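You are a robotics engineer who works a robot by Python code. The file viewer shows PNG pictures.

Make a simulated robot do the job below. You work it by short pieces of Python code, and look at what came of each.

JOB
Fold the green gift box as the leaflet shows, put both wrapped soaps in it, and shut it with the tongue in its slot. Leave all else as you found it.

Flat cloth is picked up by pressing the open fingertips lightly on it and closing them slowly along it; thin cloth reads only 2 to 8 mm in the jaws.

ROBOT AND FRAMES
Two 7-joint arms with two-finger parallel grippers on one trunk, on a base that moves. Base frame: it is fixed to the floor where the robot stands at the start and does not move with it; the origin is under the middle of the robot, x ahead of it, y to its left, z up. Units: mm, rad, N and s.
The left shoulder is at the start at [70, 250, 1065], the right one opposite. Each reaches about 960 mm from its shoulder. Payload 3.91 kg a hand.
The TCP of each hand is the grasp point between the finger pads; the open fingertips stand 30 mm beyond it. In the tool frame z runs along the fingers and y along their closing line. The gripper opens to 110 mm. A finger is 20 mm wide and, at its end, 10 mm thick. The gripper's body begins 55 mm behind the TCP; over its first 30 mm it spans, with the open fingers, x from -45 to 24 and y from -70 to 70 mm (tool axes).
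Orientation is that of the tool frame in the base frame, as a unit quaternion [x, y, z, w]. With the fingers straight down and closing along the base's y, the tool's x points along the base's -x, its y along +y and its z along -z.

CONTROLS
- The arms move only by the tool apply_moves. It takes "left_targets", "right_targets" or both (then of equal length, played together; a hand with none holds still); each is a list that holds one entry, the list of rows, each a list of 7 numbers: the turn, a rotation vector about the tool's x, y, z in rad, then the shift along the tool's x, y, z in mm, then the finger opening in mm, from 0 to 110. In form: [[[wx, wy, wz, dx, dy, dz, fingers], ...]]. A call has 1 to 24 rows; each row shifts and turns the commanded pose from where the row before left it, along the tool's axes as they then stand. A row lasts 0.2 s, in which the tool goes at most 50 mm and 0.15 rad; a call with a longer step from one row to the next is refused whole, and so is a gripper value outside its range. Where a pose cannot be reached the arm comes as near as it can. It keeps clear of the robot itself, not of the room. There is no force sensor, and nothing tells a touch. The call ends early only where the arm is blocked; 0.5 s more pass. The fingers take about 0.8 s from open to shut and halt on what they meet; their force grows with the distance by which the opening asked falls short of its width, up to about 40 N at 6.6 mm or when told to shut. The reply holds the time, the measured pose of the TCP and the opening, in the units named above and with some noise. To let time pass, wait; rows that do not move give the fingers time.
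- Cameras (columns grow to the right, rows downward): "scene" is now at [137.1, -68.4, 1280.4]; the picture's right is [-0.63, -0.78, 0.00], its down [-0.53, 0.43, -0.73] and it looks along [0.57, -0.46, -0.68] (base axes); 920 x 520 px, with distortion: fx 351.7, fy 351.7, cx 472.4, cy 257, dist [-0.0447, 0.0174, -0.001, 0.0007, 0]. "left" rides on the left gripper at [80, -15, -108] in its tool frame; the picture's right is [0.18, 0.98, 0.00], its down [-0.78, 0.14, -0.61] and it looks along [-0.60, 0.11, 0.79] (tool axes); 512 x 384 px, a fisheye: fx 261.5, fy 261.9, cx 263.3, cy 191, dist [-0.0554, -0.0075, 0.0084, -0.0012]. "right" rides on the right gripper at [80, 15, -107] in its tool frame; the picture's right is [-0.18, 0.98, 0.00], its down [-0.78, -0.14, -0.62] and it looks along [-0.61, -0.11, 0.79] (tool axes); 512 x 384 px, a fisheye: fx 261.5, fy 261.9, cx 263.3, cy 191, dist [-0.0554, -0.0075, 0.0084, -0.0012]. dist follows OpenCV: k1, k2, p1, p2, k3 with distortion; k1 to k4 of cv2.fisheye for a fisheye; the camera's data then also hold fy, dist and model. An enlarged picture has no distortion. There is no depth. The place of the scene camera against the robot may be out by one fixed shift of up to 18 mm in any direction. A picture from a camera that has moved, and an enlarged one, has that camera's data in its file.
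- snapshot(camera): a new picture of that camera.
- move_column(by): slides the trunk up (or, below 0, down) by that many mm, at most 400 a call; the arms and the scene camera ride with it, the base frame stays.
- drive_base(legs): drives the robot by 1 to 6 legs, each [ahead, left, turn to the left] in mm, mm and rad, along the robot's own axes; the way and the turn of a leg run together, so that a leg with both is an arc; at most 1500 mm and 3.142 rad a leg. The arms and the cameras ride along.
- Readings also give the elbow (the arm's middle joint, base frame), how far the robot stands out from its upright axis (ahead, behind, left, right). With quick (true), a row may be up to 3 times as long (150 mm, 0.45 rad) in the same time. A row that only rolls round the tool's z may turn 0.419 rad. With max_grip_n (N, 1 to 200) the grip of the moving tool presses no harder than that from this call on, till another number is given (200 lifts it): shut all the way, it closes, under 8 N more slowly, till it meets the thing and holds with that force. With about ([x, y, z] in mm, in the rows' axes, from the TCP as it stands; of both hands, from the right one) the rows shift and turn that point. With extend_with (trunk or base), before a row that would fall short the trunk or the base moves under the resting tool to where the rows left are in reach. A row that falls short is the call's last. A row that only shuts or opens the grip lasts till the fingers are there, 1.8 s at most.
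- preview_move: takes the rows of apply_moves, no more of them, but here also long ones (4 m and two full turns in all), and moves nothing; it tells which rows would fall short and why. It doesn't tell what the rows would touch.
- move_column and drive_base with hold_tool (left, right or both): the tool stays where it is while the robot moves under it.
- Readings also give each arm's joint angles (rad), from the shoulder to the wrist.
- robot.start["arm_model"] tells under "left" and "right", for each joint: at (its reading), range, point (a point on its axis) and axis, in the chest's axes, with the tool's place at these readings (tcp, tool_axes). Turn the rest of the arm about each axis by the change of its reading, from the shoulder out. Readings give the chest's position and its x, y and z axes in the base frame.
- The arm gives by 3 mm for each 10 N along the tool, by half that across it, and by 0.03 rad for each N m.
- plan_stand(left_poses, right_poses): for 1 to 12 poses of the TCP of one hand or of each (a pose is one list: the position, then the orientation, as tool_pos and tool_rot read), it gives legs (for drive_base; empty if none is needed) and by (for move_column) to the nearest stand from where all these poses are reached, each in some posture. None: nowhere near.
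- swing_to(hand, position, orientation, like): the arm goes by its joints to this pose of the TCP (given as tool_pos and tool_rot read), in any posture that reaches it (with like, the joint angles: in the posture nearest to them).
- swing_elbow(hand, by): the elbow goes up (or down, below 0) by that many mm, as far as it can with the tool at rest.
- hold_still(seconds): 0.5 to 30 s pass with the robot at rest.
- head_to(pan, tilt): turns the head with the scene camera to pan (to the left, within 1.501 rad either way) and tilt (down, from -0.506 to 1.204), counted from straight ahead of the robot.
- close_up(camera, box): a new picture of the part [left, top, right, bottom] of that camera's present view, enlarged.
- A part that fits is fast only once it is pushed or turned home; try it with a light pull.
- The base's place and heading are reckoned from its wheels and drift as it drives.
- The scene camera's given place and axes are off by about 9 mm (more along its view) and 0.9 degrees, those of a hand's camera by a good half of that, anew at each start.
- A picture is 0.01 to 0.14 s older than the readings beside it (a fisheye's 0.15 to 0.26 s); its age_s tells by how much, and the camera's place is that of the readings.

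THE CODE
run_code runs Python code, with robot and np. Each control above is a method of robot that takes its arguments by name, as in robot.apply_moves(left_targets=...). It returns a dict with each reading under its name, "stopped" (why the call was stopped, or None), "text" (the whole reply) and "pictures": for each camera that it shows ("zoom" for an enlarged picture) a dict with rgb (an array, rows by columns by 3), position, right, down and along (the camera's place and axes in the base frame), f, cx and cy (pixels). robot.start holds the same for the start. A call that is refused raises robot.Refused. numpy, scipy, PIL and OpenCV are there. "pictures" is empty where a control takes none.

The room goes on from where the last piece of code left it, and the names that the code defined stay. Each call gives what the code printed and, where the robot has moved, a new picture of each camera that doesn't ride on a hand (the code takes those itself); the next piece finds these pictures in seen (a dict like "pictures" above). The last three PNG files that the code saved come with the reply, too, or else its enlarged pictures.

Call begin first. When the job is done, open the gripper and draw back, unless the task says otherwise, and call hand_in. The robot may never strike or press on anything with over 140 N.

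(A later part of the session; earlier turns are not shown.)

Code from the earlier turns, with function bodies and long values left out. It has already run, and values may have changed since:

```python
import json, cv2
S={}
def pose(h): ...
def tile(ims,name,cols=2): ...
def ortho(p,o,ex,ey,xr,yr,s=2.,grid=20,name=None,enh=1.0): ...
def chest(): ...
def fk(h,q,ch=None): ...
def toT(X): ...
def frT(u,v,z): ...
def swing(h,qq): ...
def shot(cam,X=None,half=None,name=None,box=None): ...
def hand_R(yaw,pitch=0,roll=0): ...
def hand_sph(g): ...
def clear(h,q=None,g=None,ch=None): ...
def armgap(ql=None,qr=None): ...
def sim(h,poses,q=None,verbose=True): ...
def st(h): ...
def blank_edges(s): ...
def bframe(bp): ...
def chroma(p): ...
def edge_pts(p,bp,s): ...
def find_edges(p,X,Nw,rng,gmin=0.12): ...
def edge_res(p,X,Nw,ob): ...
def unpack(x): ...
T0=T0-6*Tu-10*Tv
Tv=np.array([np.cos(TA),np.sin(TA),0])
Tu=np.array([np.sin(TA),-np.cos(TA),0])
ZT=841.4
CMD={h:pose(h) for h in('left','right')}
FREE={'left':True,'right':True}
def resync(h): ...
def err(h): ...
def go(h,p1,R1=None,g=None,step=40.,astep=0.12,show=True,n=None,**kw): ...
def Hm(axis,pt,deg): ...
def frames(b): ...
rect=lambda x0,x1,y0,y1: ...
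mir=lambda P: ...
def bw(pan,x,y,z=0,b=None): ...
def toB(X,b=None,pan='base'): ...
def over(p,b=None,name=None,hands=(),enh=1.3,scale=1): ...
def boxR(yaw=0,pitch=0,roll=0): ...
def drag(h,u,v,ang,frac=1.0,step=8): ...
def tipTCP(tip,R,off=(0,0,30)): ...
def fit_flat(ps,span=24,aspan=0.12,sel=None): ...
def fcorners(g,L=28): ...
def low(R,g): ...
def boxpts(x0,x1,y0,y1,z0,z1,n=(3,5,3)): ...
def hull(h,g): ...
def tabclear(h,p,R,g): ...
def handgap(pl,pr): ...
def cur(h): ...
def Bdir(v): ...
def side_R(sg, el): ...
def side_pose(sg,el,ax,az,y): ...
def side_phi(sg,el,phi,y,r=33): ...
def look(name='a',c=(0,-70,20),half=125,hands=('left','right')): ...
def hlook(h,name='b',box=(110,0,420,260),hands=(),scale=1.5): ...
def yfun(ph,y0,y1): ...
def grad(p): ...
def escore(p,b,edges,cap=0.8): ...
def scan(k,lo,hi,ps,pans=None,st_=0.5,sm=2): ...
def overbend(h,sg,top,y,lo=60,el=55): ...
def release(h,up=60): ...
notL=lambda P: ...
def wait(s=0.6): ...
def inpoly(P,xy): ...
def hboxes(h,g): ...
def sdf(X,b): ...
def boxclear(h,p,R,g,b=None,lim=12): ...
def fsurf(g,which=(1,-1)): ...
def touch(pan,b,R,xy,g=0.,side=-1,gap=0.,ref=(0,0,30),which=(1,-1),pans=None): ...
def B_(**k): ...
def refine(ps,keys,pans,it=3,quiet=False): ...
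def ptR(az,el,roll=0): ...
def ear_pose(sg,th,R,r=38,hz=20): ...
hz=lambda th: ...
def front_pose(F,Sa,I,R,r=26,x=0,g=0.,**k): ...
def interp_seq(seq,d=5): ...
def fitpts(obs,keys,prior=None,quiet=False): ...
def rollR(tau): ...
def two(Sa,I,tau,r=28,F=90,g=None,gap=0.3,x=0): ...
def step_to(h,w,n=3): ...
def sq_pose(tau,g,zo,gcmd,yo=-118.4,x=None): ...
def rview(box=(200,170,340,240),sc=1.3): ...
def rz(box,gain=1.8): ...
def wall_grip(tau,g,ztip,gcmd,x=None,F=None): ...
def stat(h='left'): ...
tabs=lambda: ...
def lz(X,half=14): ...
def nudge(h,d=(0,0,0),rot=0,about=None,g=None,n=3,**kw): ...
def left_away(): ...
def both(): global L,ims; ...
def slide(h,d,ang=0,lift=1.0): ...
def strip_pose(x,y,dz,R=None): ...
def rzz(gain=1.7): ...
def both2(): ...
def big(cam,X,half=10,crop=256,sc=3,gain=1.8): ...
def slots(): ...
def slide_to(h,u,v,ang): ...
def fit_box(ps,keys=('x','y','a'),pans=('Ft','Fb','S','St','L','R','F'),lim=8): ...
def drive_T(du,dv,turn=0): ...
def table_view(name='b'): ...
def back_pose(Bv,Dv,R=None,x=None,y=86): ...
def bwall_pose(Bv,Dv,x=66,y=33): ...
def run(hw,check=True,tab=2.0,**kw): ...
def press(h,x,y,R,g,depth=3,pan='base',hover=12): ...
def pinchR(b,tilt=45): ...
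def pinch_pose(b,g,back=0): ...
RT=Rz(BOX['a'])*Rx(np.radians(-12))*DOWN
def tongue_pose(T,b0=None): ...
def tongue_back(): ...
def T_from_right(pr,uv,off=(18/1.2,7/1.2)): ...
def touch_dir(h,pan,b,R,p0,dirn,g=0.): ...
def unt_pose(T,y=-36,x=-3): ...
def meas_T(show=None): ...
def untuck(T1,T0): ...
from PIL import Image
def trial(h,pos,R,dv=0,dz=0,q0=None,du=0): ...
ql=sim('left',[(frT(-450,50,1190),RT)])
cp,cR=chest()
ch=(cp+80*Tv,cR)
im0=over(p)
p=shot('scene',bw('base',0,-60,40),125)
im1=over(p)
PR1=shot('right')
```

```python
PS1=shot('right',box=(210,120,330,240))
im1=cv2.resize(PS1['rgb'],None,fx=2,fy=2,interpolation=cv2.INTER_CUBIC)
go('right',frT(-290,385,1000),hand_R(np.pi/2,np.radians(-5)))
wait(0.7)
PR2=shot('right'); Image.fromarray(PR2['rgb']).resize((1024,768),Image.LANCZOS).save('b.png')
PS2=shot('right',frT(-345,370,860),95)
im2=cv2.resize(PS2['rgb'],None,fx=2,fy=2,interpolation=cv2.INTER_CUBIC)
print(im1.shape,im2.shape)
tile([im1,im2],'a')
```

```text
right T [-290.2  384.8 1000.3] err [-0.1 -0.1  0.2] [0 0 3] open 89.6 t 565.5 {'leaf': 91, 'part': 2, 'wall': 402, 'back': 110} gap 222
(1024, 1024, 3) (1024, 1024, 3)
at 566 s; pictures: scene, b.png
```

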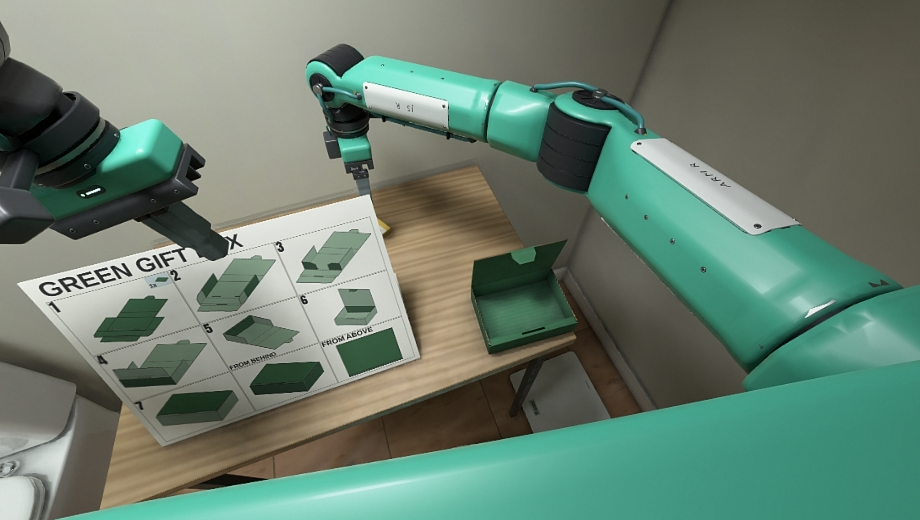

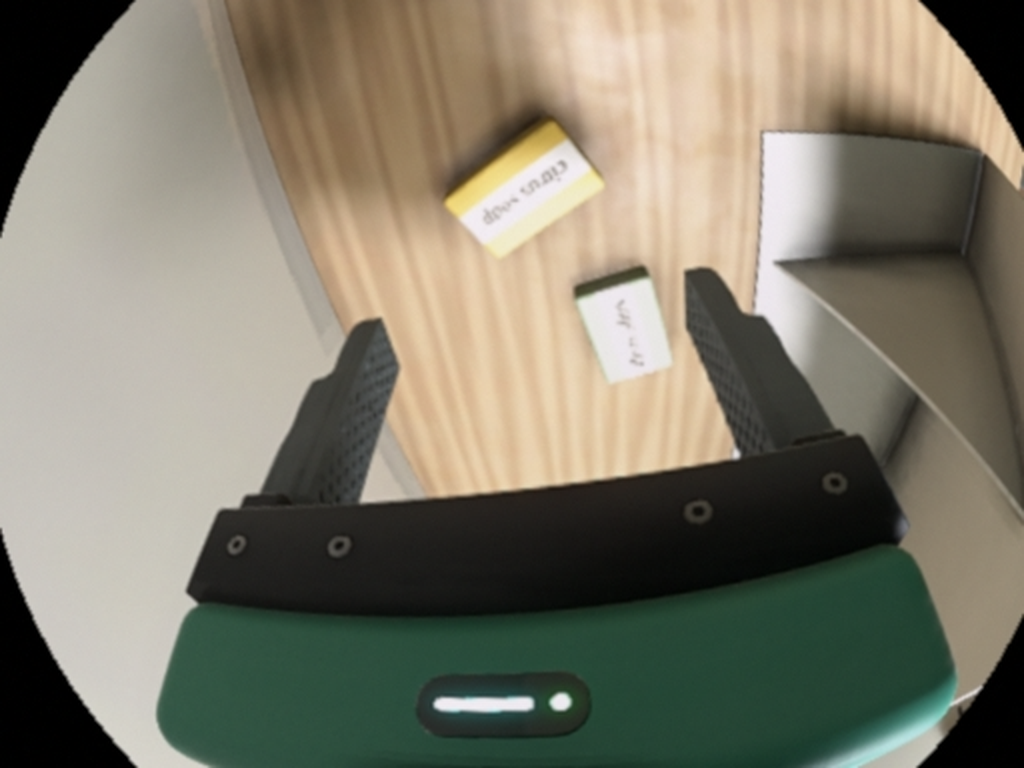

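```python
ims=[ortho(p,T0+[0,0,ZT+22],Tu,Tv,(-470,-230),(260,460),s=3.6,grid=20,enh=0.9) for p in(PS1,PS2)]
tile(ims,'a')
tile([cv2.resize(p['rgb'],(900,900),interpolation=cv2.INTER_CUBIC) for p in(PS1,PS2)],'b')
```

```text
at 566 s; pictures: a.png, b.png
```

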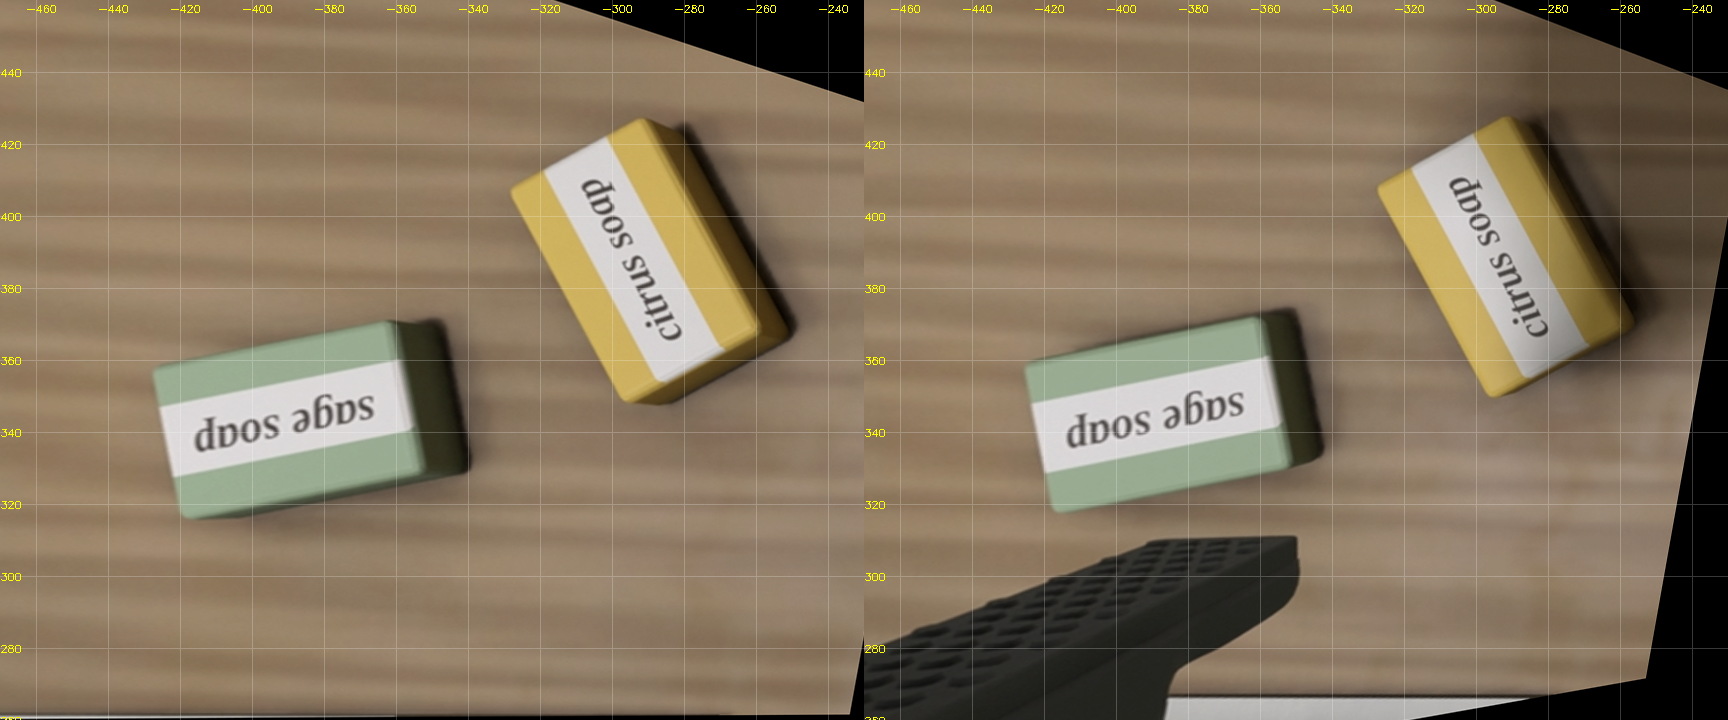

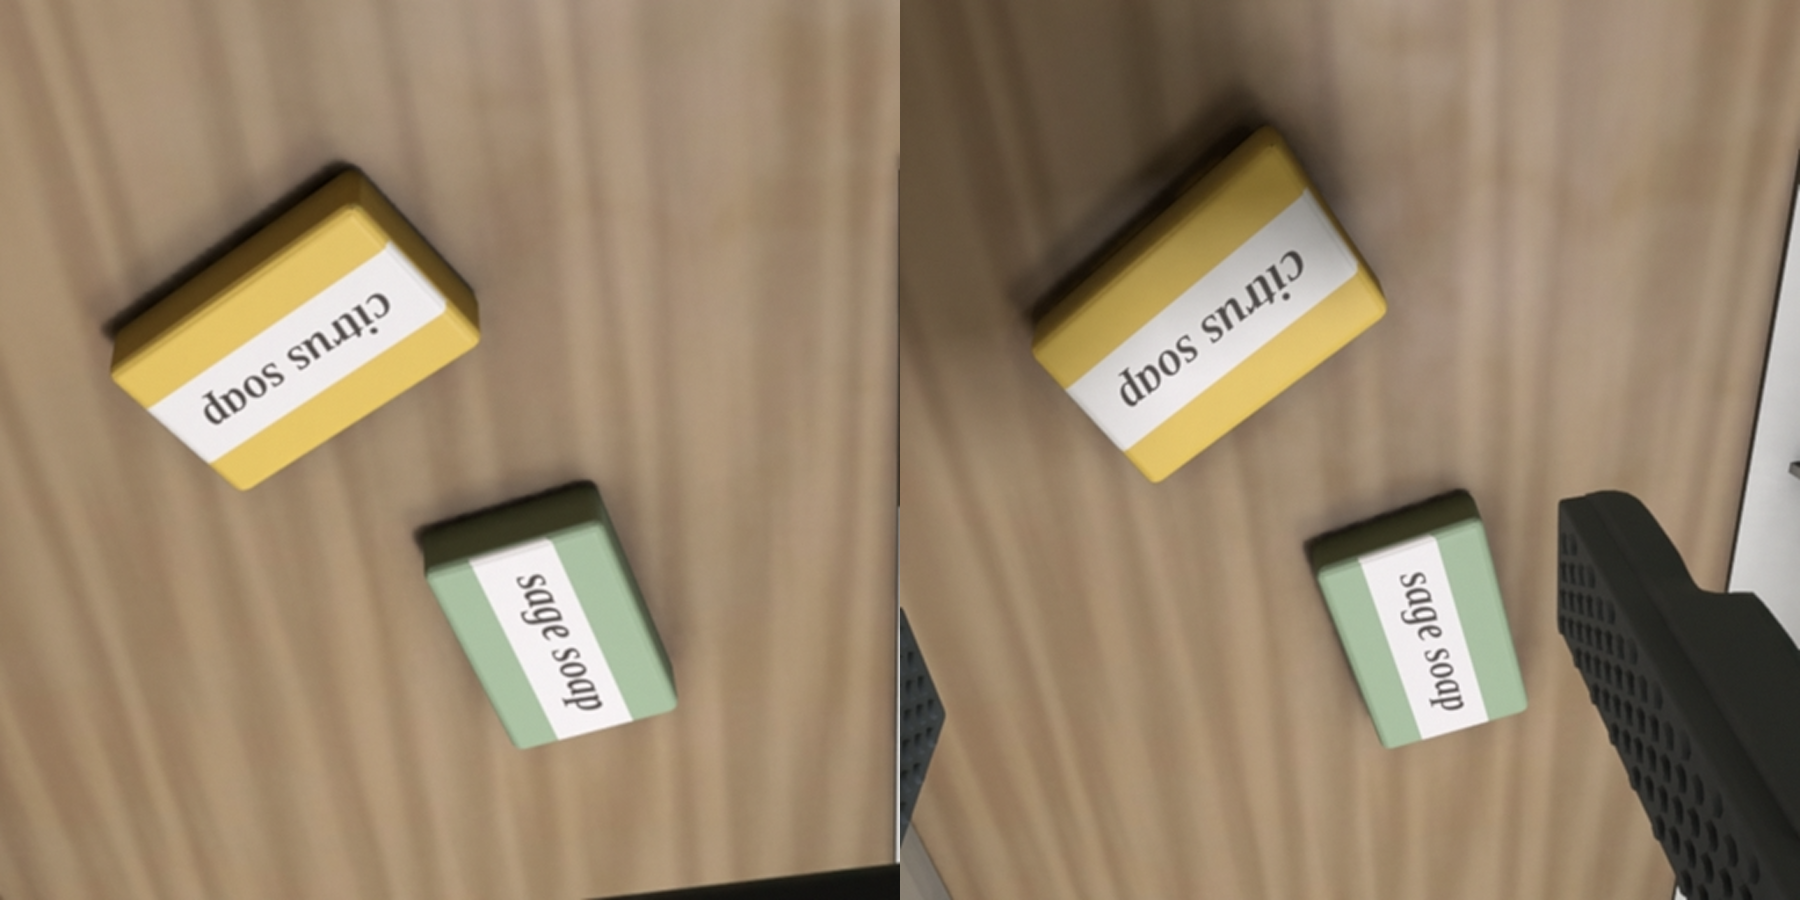

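```python
def soap_pose(c,R,zlow):
    """TCP so that the finger axis passes through c (xy, height 12 above zref) and the lowest tip corner is at zlow"""
    z=zlow-low(R,0); ax=R.apply([0,0,1]); t=(z-c[2])/ax[2]
    return c+ax*t
LEAN=np.radians(-20)
Rs=hand_R(np.pi/2+np.radians(10.7),LEAN); cs=frT(-388.5,345,ZT+12)
ps=soap_pose(cs,Rs,ZT+4); print(toT(ps))
sim('right',[(ps+[0,0,90],Rs),(ps+[0,0,35],Rs),(ps,Rs)])
```

```text
[-380.06  346.6   877.01]
right [-380.06  346.6   967.01] {'leaf': 36, 'wall': 412, 'back': 125, 'gap': 200} ikerr 0.0 q [ 1.27 -0.15 -1.37  0.93 -1.67  1.37  2.2 ]
right [-380.06  346.6   912.01] {'leaf': 23, 'wall': 424, 'back': 139, 'gap': 205} ikerr 0.0 q [ 1.2  -0.18 -1.4   0.85 -1.7   1.3   2.14]
right [-380.06  346.6   877.01] {'leaf': 26, 'wall': 424, 'back': 139, 'gap': 211} ikerr 0.0 q [ 1.16 -0.2  -1.42  0.78 -1.71  1.26  2.09]
at 566 s; pictures: none, as the robot has not moved
```

```python
go('right',ps+[0,0,100],Rs,g=72)
go('right',ps+[0,0,40],Rs,g=72,step=20)
wait(0.7)
p=shot('right',cs,75); im=over(p,hands=('right',),enh=1.0,scale=1.7)
o=ortho(p,T0+[0,0,ZT+22],Tu,Tv,(-450,-330),(290,400),s=7,grid=10,enh=0.9)
tile([im,o],'a'); print(S['right_joint angles'],S['right_elbow'])
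```

```text
right T [-379.4  347.6  976.7] err [ 0.5  0.7 -0.2] [ 1  1 -6] open 71.7 t 567.9 {'leaf': 39, 'part': 1, 'wall': 424, 'back': 143} gap 191
right T [-380.8  347.2  918.1] err [-0.6  0.5  0.9] [-5 -2  2] open 71.7 t 568.9 {'leaf': 20, 'part': 1, 'wall': 425, 'back': 143} gap 200
[1.213, -0.168, -1.415, 0.881, -1.7, 1.299, 2.168] [483.4, -441.9, 1131.6]
at 570 s; pictures: scene, a.png
```

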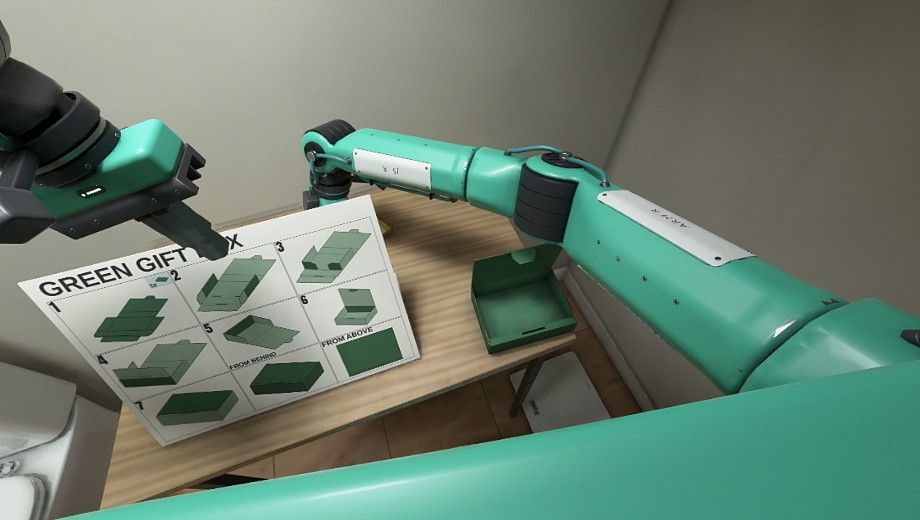

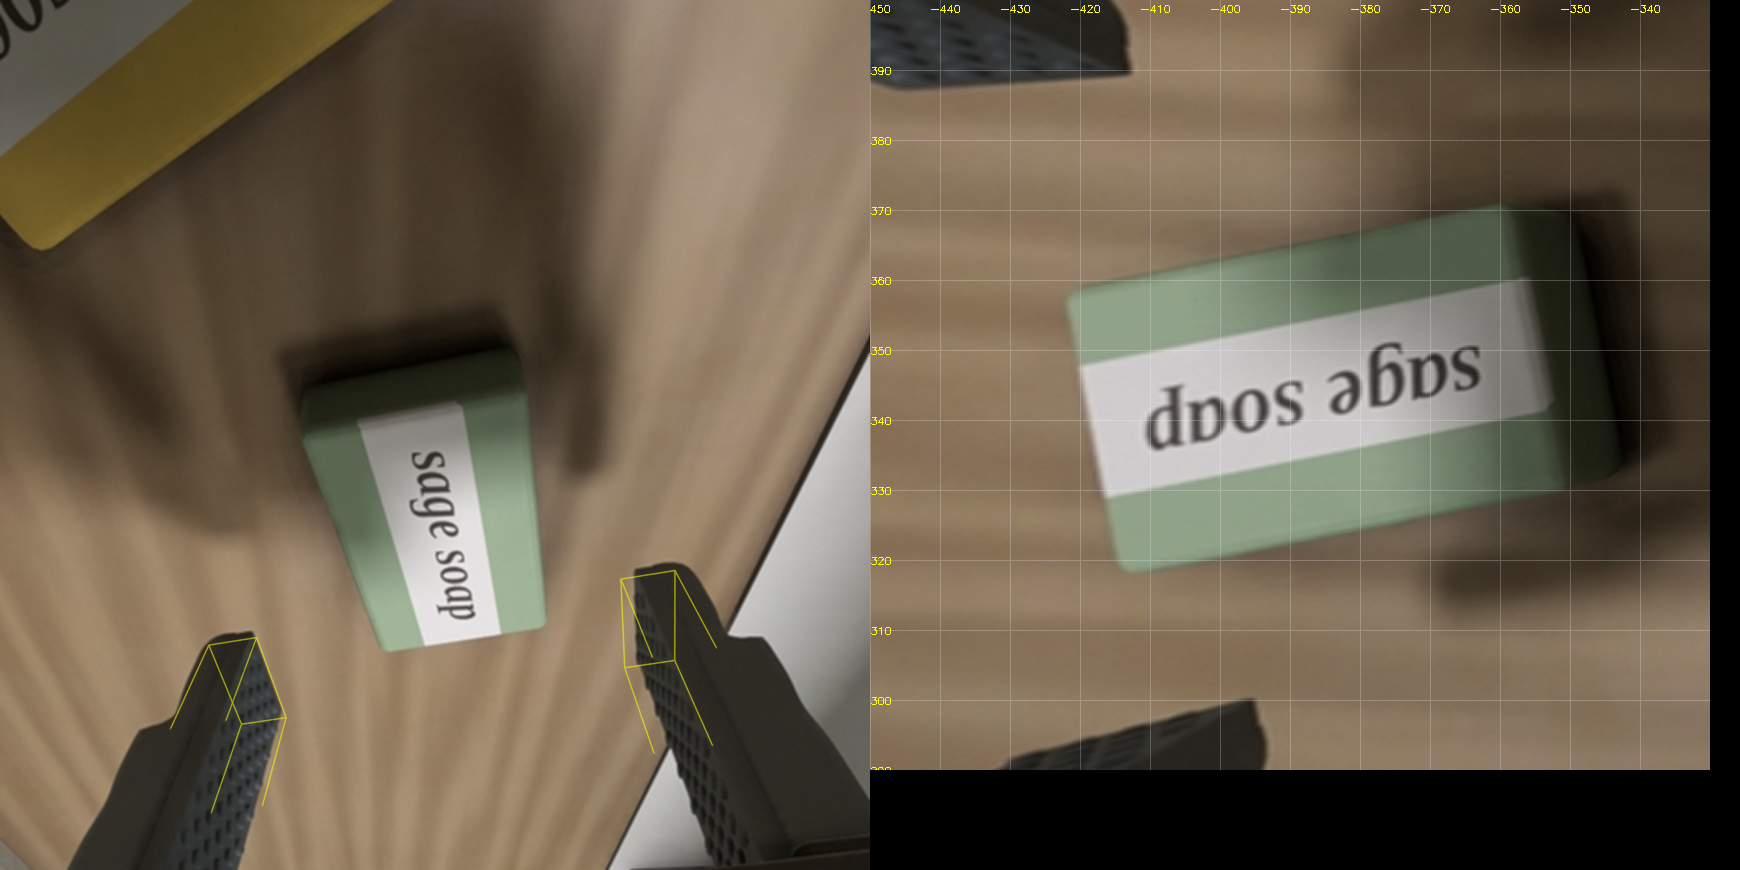

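```python
ps=soap_pose(frT(-389,344.5,ZT+11),Rs,ZT+3.5)
go('right',ps+[0,0,10],Rs,step=15); wait(0.5); stat('right')
go('right',ps,Rs,step=5); wait(0.5); stat('right')
FREE['right']=False
run({'right':[(ps,Rs,0.)]*2},max_grip_n=15); wait(0.8); stat('right')
Zg=pose('right')[0][2]
p=shot('right',cs,75); im0=over(p,hands=('right',),enh=1.0,scale=1.7)
go('right',ps+[0,0,40],Rs,step=12); wait(0.6)
p=shot('right',cs+[0,0,40],75); im1=over(p,hands=('right',),enh=1.0,scale=1.7); tile([im0,im1],'a'); print(Zg,ps)
```

```text
right T [-380.   346.8  886.5] err [ 0.3  0.6 -0. ] [-5 -2  2] open 71.7 t 570.6 {'leaf': 22, 'part': 1, 'wall': 424, 'back': 144} gap 206
open 71.7 err [0.1 0.5 0.2] [-4. -3.  2.] t 571.1
right T [-378.4  347.5  877.2] err [1.7 1.2 0.6] [-4 -3  2] open 71.7 t 571.8 {'leaf': 24, 'part': 1, 'wall': 425, 'back': 141} gap 208
open 71.7 err [1.9 1.1 0.6] [-4. -3.  2.] t 572.3
open 44.6 err [0.5 1.1 0.3] [1. 3. 1.] t 574.5
right T [-379.3  346.2  917.4] err [1.  0.1 0.9] [2 4 2] open 44.4 t 575.8 {'leaf': 22, 'part': 1, 'wall': 425, 'back': 141} gap 202
876.8 [ 774.27 -148.07  876.51]
at 576 s; pictures: scene, a.png
```

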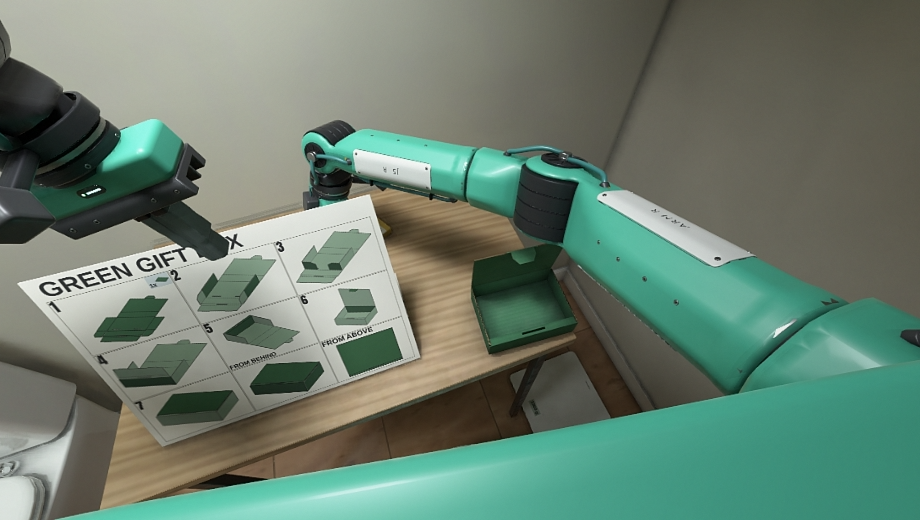

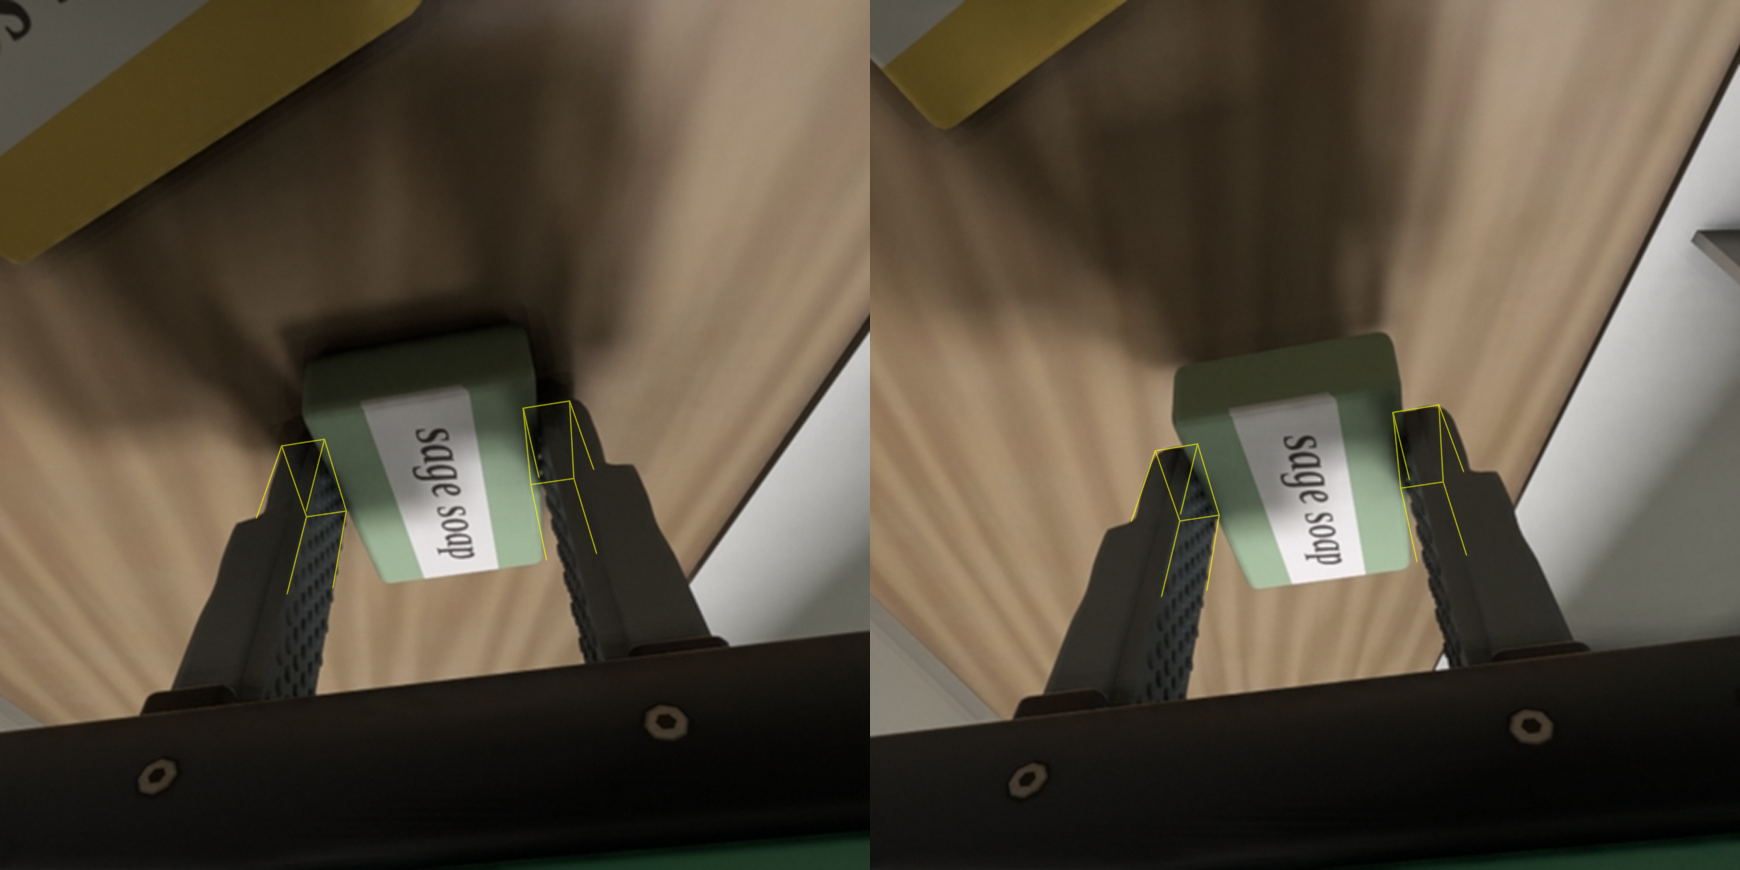

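```python
go('right',frT(-340,370,980),Rs,step=25)
PW=frT(-200,330,1080)
go('right',PW,hand_R(np.pi/2+0.187,0),step=30)
q=sim('right',[(PW,hand_R(y,0)) for y in (2.8,3.9,5.0,2*np.pi-0.087)])
cp,cR=chest()
Rp=boxR(0,LEAN)
for dv in(0,-80,-130):
  for dz in(0,60):
    for z in (ZT+36,1040):
        pp=soap_pose(bw('base',33,-54,12),Rp,ZT+5); pp[2]=z
        print(dv,dz,z,*trial('right',pp,Rp,dv,dz,q0=[1.,.8,-1.1,2.,-1.3,1.2,-2.2]))
```

```text
right T [-340.1  370.7  979.5] err [-0.1  0.7 -0.5] [ 4 -6 -1] open 44.4 t 577.7 {'leaf': 73, 'part': 1, 'wall': 406, 'back': 118} gap 227
right T [-199.5  329.7 1080.5] err [ 0.5 -0.3  0.5] [ 4  2 -1] open 44.4 t 579.5 {'leaf': 87, 'part': 2, 'wall': 290, 'back': 166} gap 230
right [-200.  330. 1080.] {'leaf': 93, 'wall': 290, 'back': 110, 'gap': 230} ikerr 0.0 q [ 1.5   0.18 -1.45  1.32 -1.66  1.66  1.27]
right [-200.  330. 1080.] {'leaf': 75, 'wall': 291, 'back': 105, 'gap': 225} ikerr 0.0 q [ 1.52  0.18 -1.47  1.32 -1.64  1.64  0.18]
right [-200.  330. 1080.] {'leaf': 74, 'wall': 291, 'back': 144, 'gap': 177} ikerr 0.0 q [ 1.53  0.18 -1.49  1.32 -1.63  1.63 -0.92]
right [-200.  330. 1080.] {'leaf': 67, 'wall': 290, 'back': 165, 'gap': 165} ikerr 0.0 q [ 1.54  0.19 -1.51  1.32 -1.61  1.62 -2.12]
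0 0 877.4 [ 0.78  0.88 -1.4   2.28 -2.56  1.44 -1.86] 0.0 0.0 {'leaf': 173, 'part': 2, 'wall': 95, 'back': 464} [ 281. -152. 1076.]
0 0 1040 [ 1.12  0.89 -1.26  2.46 -2.13  1.68 -1.8 ] 0.0 0.0 {'leaf': 195, 'part': 2, 'wall': 81, 'back': 464} [ 295. -105. 1156.]
0 60 877.4 [ 0.69  0.85 -1.42  2.17 -2.67  1.34 -1.88] 0.0 0.0 {'leaf': 173, 'part': 2, 'wall': 105, 'back': 464} [ 271. -165. 1111.]
0 60 1040 [ 0.99  0.89 -1.32  2.42 -2.31  1.6  -1.83] 0.0 0.0 {'leaf': 195, 'part': 2, 'wall': 84, 'back': 464} [ 292. -124. 1183.]
-80 0 877.4 [ 0.91  0.78 -1.4   2.08 -2.45  1.39 -1.95] 0.0 0.0 {'leaf': 173, 'part': 2, 'wall': 113, 'back': 464} [ 263. -184. 1085.]
-80 0 1040 [ 1.2   0.81 -1.29  2.23 -2.1   1.61 -1.91] 0.0 0.0 {'leaf': 195, 'part': 2, 'wall': 98, 'back': 464} [ 278. -151. 1166.]
-80 60 877.4 [ 0.82  0.75 -1.43  1.97 -2.54  1.29 -1.96] 0.0 0.0 {'leaf': 173, 'part': 2, 'wall': 124, 'back': 464} [ 252. -194. 1118.]
-80 60 1040 [ 1.09  0.8  -1.34  2.2  -2.24  1.54 -1.93] 0.0 0.0 {'leaf': 195, 'part': 2, 'wall': 101, 'back': 464} [ 275. -164. 1194.]
-130 0 877.4 [ 0.98  0.71 -1.42  1.93 -2.38  1.34 -2.01] 0.0 0.0 {'leaf': 173, 'part': 2, 'wall': 127, 'back': 464} [ 249. -205. 1092.]
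-130 0 1040 [ 1.25  0.75 -1.32  2.08 -2.08  1.57 -1.99] 0.0 0.0 {'leaf': 195, 'part': 2, 'wall': 112, 'back': 464} [ 264. -179. 1173.]
-130 60 877.4 [ 0.89  0.68 -1.44  1.84 -2.47  1.25 -2.02] 0.0 0.0 {'leaf': 173, 'part': 2, 'wall': 139, 'back': 464} [ 237. -213. 1125.]
-130 60 1040 [ 1.14  0.74 -1.36  2.05 -2.2   1.49 -1.99] 0.0 0.0 {'leaf': 195, 'part': 2, 'wall': 115, 'back': 464} [ 261. -189. 1201.]
at 580 s; pictures: scene
```

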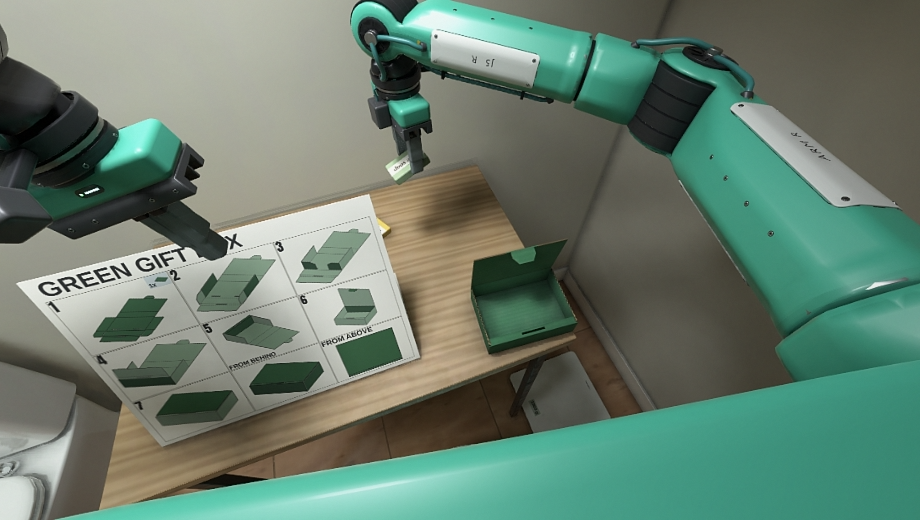

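```python
for y in (2.8,3.9,5.0,2*np.pi-0.087): go('right',PW,hand_R(y,0),astep=0.14,show=(y>6))
drive_T(0,-80)
p=shot('scene',bw('base',0,-60,40),125); fit_box([p]); over(p,name='a')
def place_path(x):
    Rp=boxR(0,LEAN); p0=soap_pose(bw('base',x,-57,11),Rp,ZT+3.5+1.3)
    return Rp,[p0+Bdir([0,dy,dz]) for dy,dz in((-62,190),(-50,120),(-30,75),(-11,47),(-6,25),(0,6),(0,0))]
Rp,PP=place_path(34)
for a,b in zip(PP[:-1],PP[1:]):
    for t in(0.5,1): print(toB(a+(b-a)*t).round(),boxclear('right',a+(b-a)*t,Rp,52,lim=14))
q=sim('right',[(frT(-100,100,1100),boxR(0,-0.15))]+[(p,Rp) for p in PP])
```

```text
right T [-199.   329.9 1079.6] err [ 1.  -0.1 -0.4] [2 2 0] open 44.4 t 587.8 {'leaf': 85, 'part': 2, 'wall': 288, 'back': 180} gap 195
None [39.5, -136.2, -0.32] [-303. -385.    0.]
refine {'x': 0.4, 'y': 0.4, 'a': 0.0} T [-74.3 138.8 842. ] ang -0.087 {'L': 89.0, 'R': 89.0, 'eL': 90.6, 'eR': 90.1, 'F': 90.0, 'S': 92.0, 'I': 88.0, 'B': 90.0, 'D': 9.6, 'T': 92.0}
[  34. -122.  191.] []
[  34. -116.  156.] []
[  34. -106.  133.] []
[ 34. -96. 111.] []
[ 34. -87.  97.] []
[ 34. -77.  83.] ['R:f- 14.0', 'T:box 13.6']
[ 34. -75.  72.] ['R:f- 10.9', 'T:box 12.1']
[ 34. -72.  61.] ['R:f- 10.7', 'T:box 13.5']
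[ 34. -69.  51.] ['R:F- 7.2', 'T:box 13.9']
[ 34. -66.  42.] ['base:f- 9.5', 'R:F- 6.3']
[ 34. -66.  39.] ['base:f- 6.5', 'R:F- 6.2']
[ 34. -66.  36.] ['base:f- 3.6', 'R:F- 6.2']
right [-100.  100. 1100.] {'leaf': 51, 'wall': 141, 'back': 299, 'gap': 203} ikerr 0.0 q [ 1.56  0.63 -1.49  2.04 -1.69  1.6  -1.85]
right [ -51.63    8.33 1067.81] {'leaf': 213, 'wall': 78, 'back': 474, 'gap': 268} ikerr 0.0 q [ 1.48  0.89 -1.54  2.43 -1.98  1.53 -1.71]
right [-50.59  20.28 997.81] {'leaf': 224, 'wall': 79, 'back': 517, 'gap': 313} ikerr 0.0 q [ 1.36  0.88 -1.64  2.36 -2.18  1.44 -1.72]
right [-48.84  40.2  952.81] {'leaf': 200, 'wall': 89, 'back': 497, 'gap': 331} ikerr 0.0 q [ 1.29  0.85 -1.69  2.27 -2.27  1.37 -1.74]
right [-47.18  59.13 924.81] {'leaf': 186, 'wall': 95, 'back': 478, 'gap': 340} ikerr 0.0 q [ 1.26  0.82 -1.71  2.18 -2.31  1.32 -1.77]
right [-46.74  64.11 902.81] {'leaf': 180, 'wall': 99, 'back': 473, 'gap': 346} ikerr 0.0 q [ 1.23  0.81 -1.73  2.14 -2.35  1.28 -1.77]
right [-46.22  70.09 883.81] {'leaf': 175, 'wall': 103, 'back': 467, 'gap': 350} ikerr 0.0 q [ 1.2   0.79 -1.74  2.1  -2.37  1.25 -1.78]
right [-46.22  70.09 877.81] {'leaf': 174, 'wall': 104, 'back': 467, 'gap': 352} ikerr 0.0 q [ 1.19  0.79 -1.74  2.09 -2.38  1.24 -1.77]
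at 590 s; pictures: scene, a.png
```

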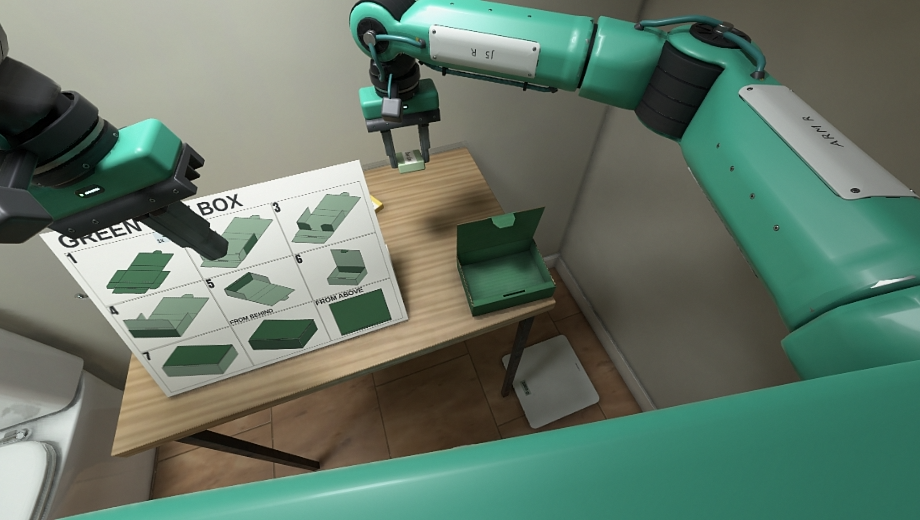

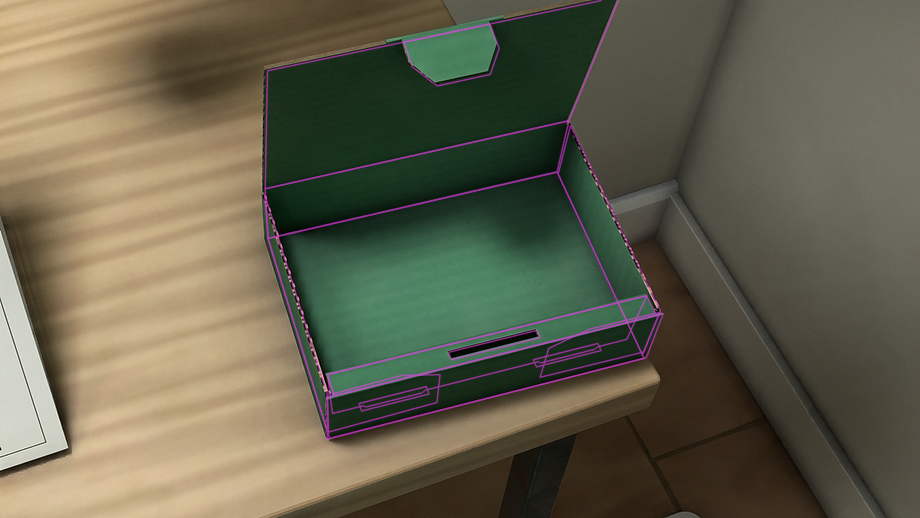

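```python
Rp,PP=place_path(-33)
go('right',frT(-110,100,1100),boxR(0,-0.15),step=30)
go('right',PP[0],Rp,step=25)
go('right',PP[1],Rp,step=20,show=False); go('right',PP[2],Rp,step=15)
wait(0.6)
a=look('a',(0,-60,60),125,hands=('right',)); b=hlook('right','b',box=(90,0,440,262),hands=('right',))
```

```text
right T [-109.7   99.  1101.1] err [ 0.3 -1.   1.1] [0 1 1] open 44.4 t 592.0 {'leaf': 165, 'part': 2, 'wall': 148, 'back': 422} gap 230
right T [-118.1   13.4 1069. ] err [ 0.3 -0.8  1.2] [ 2  1 -1] open 44.4 t 593.3 {'leaf': 201, 'part': 2, 'wall': 133, 'back': 528} gap 236
right T [-116.1   45.8  952. ] err [-0.5 -0.3 -0.8] [-2 -1  0] open 44.4 t 596.3 {'leaf': 147, 'part': 2, 'wall': 138, 'back': 494} gap 266
at 597 s; pictures: scene, a.png, b.png
```

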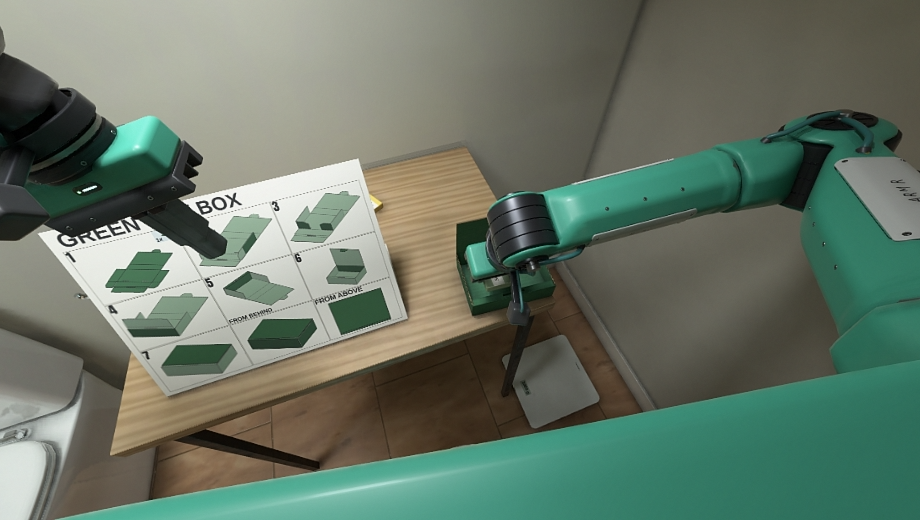

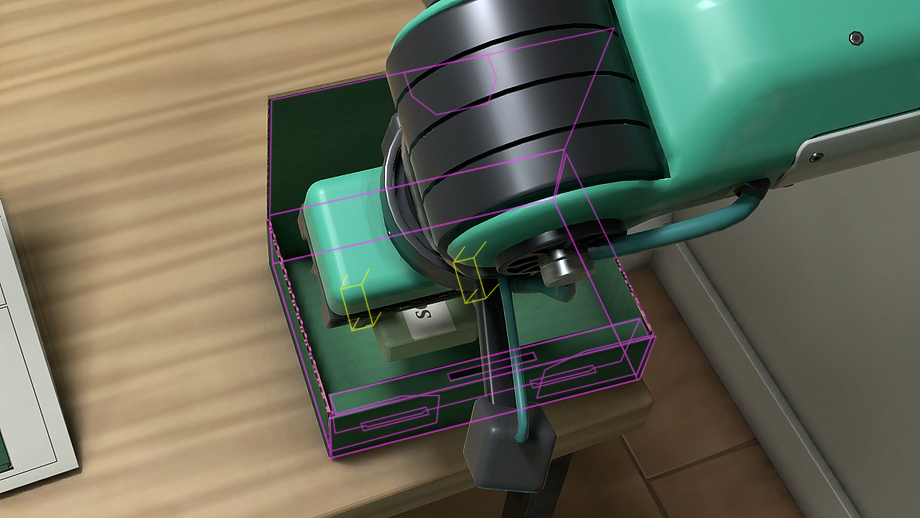

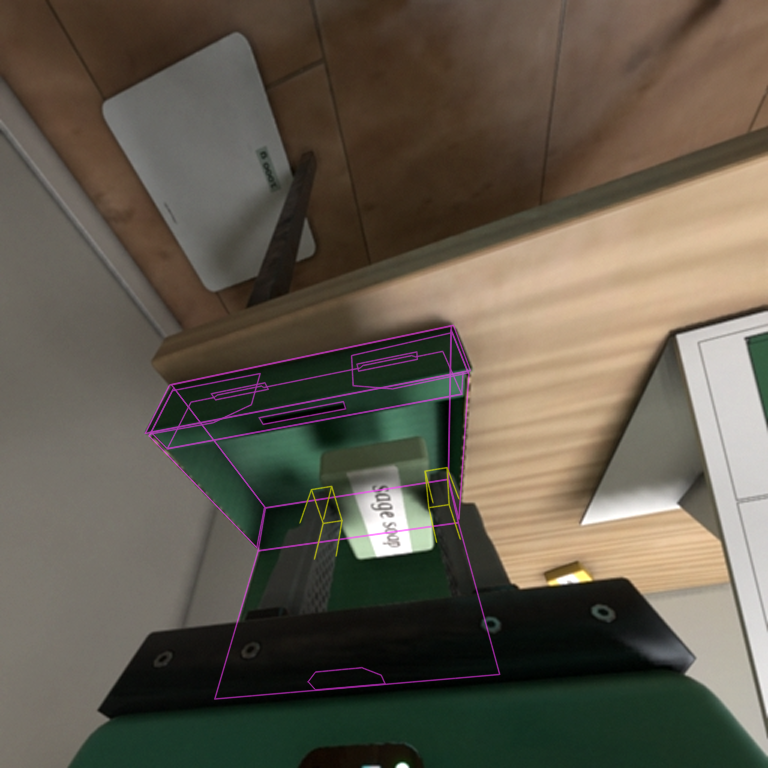

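```python
go('right',PP[3]+Bdir([0,2,2]),Rp,step=12,show=False); go('right',PP[4]+Bdir([0,2,0]),Rp,step=10,show=False); go('right',PP[5],Rp,step=8); wait(0.5); stat('right')
go('right',PP[6]+[0,0,0.3],Rp,step=3); wait(0.6); stat('right')
b=hlook('right','b',box=(130,60,380,250),hands=('right',))
```

```text
right T [-113.6   75.6  883.9] err [-0.7 -0.4  0.1] [-2 -2  1] open 44.4 t 600.0 {'leaf': 113, 'part': 2, 'wall': 149, 'back': 463} gap 283
open 44.4 err [-0.3 -0.5 -0.1] [-2. -2.  1.] t 600.5
right T [-113.    75.2  878.4] err [-0.  -0.8  0.3] [-2 -2  1] open 44.4 t 601.2 {'leaf': 111, 'part': 2, 'wall': 150, 'back': 465} gap 284
open 44.4 err [-0.1 -0.8  0.4] [-2. -2.  1.] t 601.8
at 602 s; pictures: scene, b.png
```

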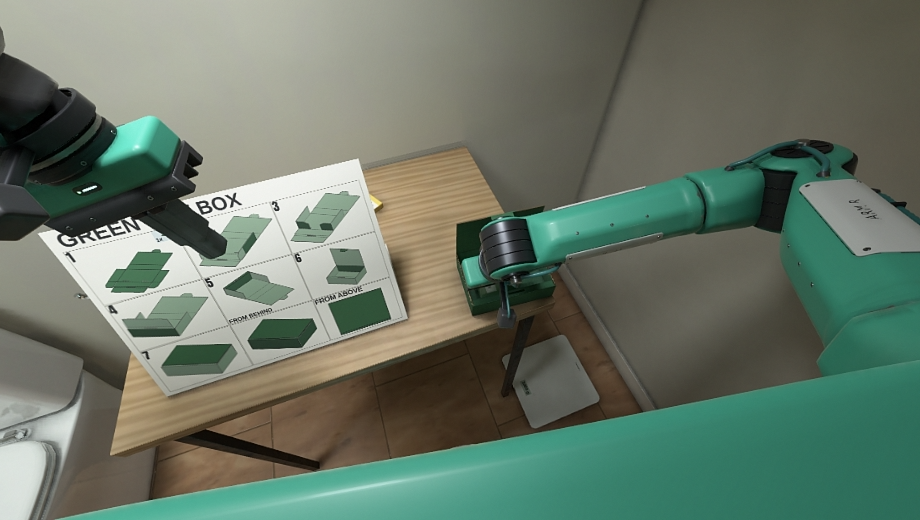

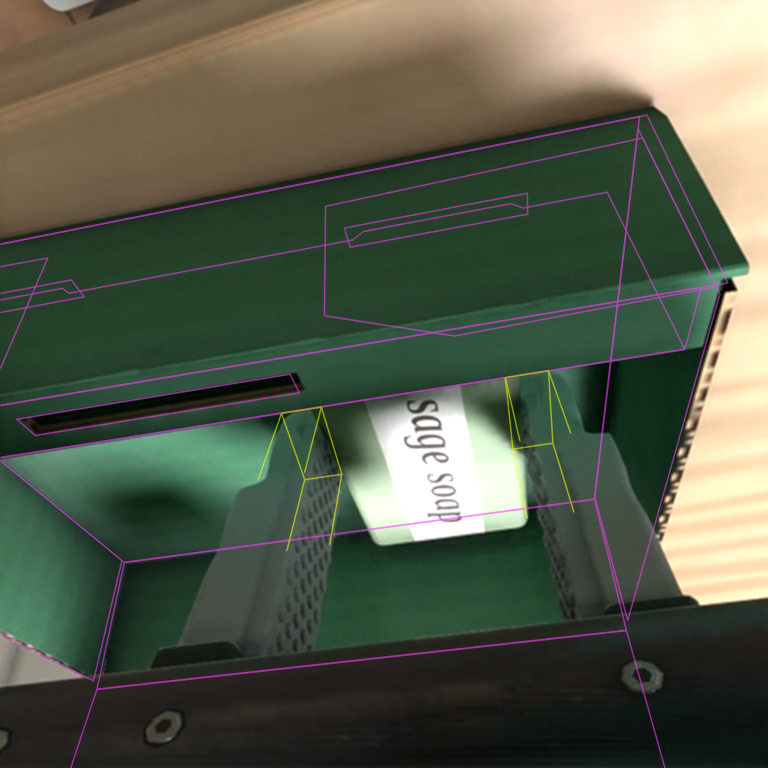

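```python
go('right',PP[6]-[0,0,0.5],Rp,step=3,show=False); wait(0.4); stat('right')
run({'right':[(CMD['right'][0],Rp,52.)]*3}); wait(0.6); stat('right')
go('right',PP[4],Rp,step=8,show=False); go('right',PP[3],Rp,step=12,show=False); go('right',PP[2],Rp,step=15,show=False); go('right',PP[1],Rp,step=20,show=False)
FREE['right']=True
go('right',PP[0],Rp,step=25)
go('right',frT(-110,100,1100),boxR(0,-0.15),step=30,g=72)
Ry_=hand_R(np.radians(28.8),LEAN); cy_=frT(-293.8,388.4,ZT+11); py=soap_pose(cy_,Ry_,ZT+3.5)
q=sim('right',[(frT(-190,340,1080),hand_R(0.3,-0.1)),(py+[0,0,120],Ry_),(py+[0,0,40],Ry_),(py,Ry_)])
wait(0.6); a=look('a',(0,-60,60),125,hands=())
```

```text
Traceback (most recent call last):
  File "code123", line 1, in <module>
    go('right',PP[6]-[0,0,0.5],Rp,step=3,show=False); wait(0.4); stat('right')
                                                      ~~~~^^^^^
  File "code46", line 2, in wait
    def wait(s=0.6): return upd(robot.hold_still(seconds=s))
                                ~~~~~~~~~~~~~~~~^^^^^^^^^^^
Refused: 0.4 is not a number from 0.5 to 30
at 602 s; pictures: scene
```

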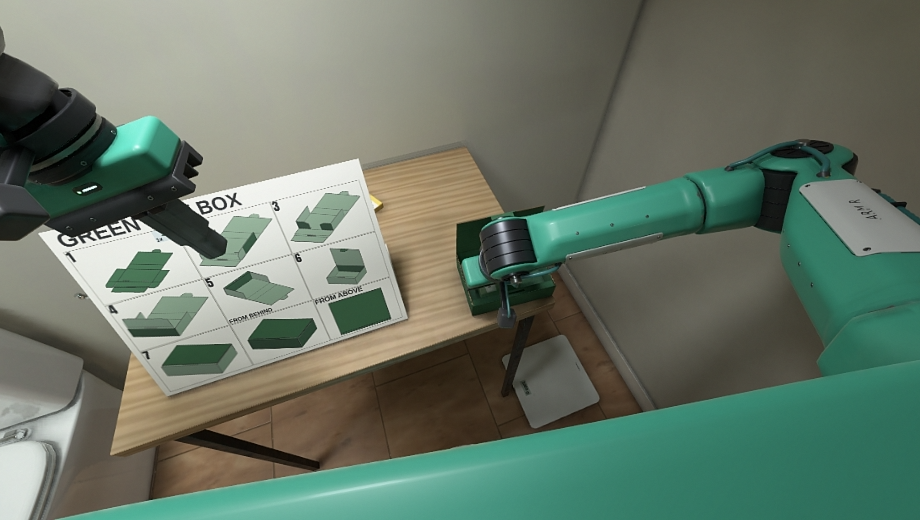

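```python
wait(0.5); stat('right')
run({'right':[(CMD['right'][0],Rp,52.)]*3}); wait(0.6); stat('right')
go('right',PP[4],Rp,step=8,show=False); go('right',PP[3],Rp,step=12,show=False); go('right',PP[2],Rp,step=15,show=False); go('right',PP[1],Rp,step=20,show=False)
FREE['right']=True
go('right',PP[0],Rp,step=25)
go('right',frT(-110,100,1100),boxR(0,-0.15),step=30,g=72)
Ry_=hand_R(np.radians(28.8),LEAN); cy_=frT(-293.8,388.4,ZT+11); py=soap_pose(cy_,Ry_,ZT+3.5)
q=sim('right',[(frT(-190,340,1080),hand_R(0.3,-0.1)),(py+[0,0,120],Ry_),(py+[0,0,40],Ry_),(py,Ry_)])
go('right',frT(-150,250,1100),hand_R(0.1,-0.1),step=35)
wait(0.6); a=look('a',(0,-60,60),125,hands=())
```

```text
open 44.4 err [ 0.5 -1.   0.9] [-2. -4.  1.] t 602.9
open 52.5 err [ 0.7 -1.3 -1.5] [-5. -4.  2.] t 604.5
right T [-118.8   14.5 1067.9] err [-0.2  0.2  0. ] [-2 -2  0] open 52.5 t 609.6 {'leaf': 181, 'part': 2, 'wall': 132, 'back': 526} gap 236
right T [-108.1   98.8 1101.1] err [ 1.3 -0.8  0.7] [0 2 2] open 72.5 t 610.9 {'leaf': 142, 'part': 2, 'wall': 148, 'back': 423} gap 231
right [-190.  340. 1080.] {'leaf': 68, 'wall': 174, 'back': 176, 'gap': 228} ikerr 0.0 q [ 1.55  0.07 -1.52  0.98 -1.65  1.51 -2.73]
right [-289.57  380.71  996.51] {'leaf': 48, 'wall': 355, 'back': 140, 'gap': 239} ikerr 0.0 q [ 1.42 -0.11 -1.55  0.8  -1.78  1.15 -2.91]
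right [-289.57  380.71  916.51] {'leaf': 30, 'wall': 415, 'back': 140, 'gap': 243} ikerr 0.0 q [ 1.32 -0.16 -1.59  0.69 -1.81  1.05 -2.96]
right [-289.57  380.71  876.51] {'leaf': 33, 'wall': 422, 'back': 142, 'gap': 245} ikerr 3.0 q [ 1.33 -0.2  -1.83  0.61 -1.59  0.91 -2.98]
right T [-150.8  248.1 1100.7] err [-0.6 -1.4  0.5] [ 2  1 -2] open 72.5 t 612.4 {'leaf': 76, 'part': 2, 'wall': 239, 'back': 270} gap 250
at 613 s; pictures: scene, a.png
```

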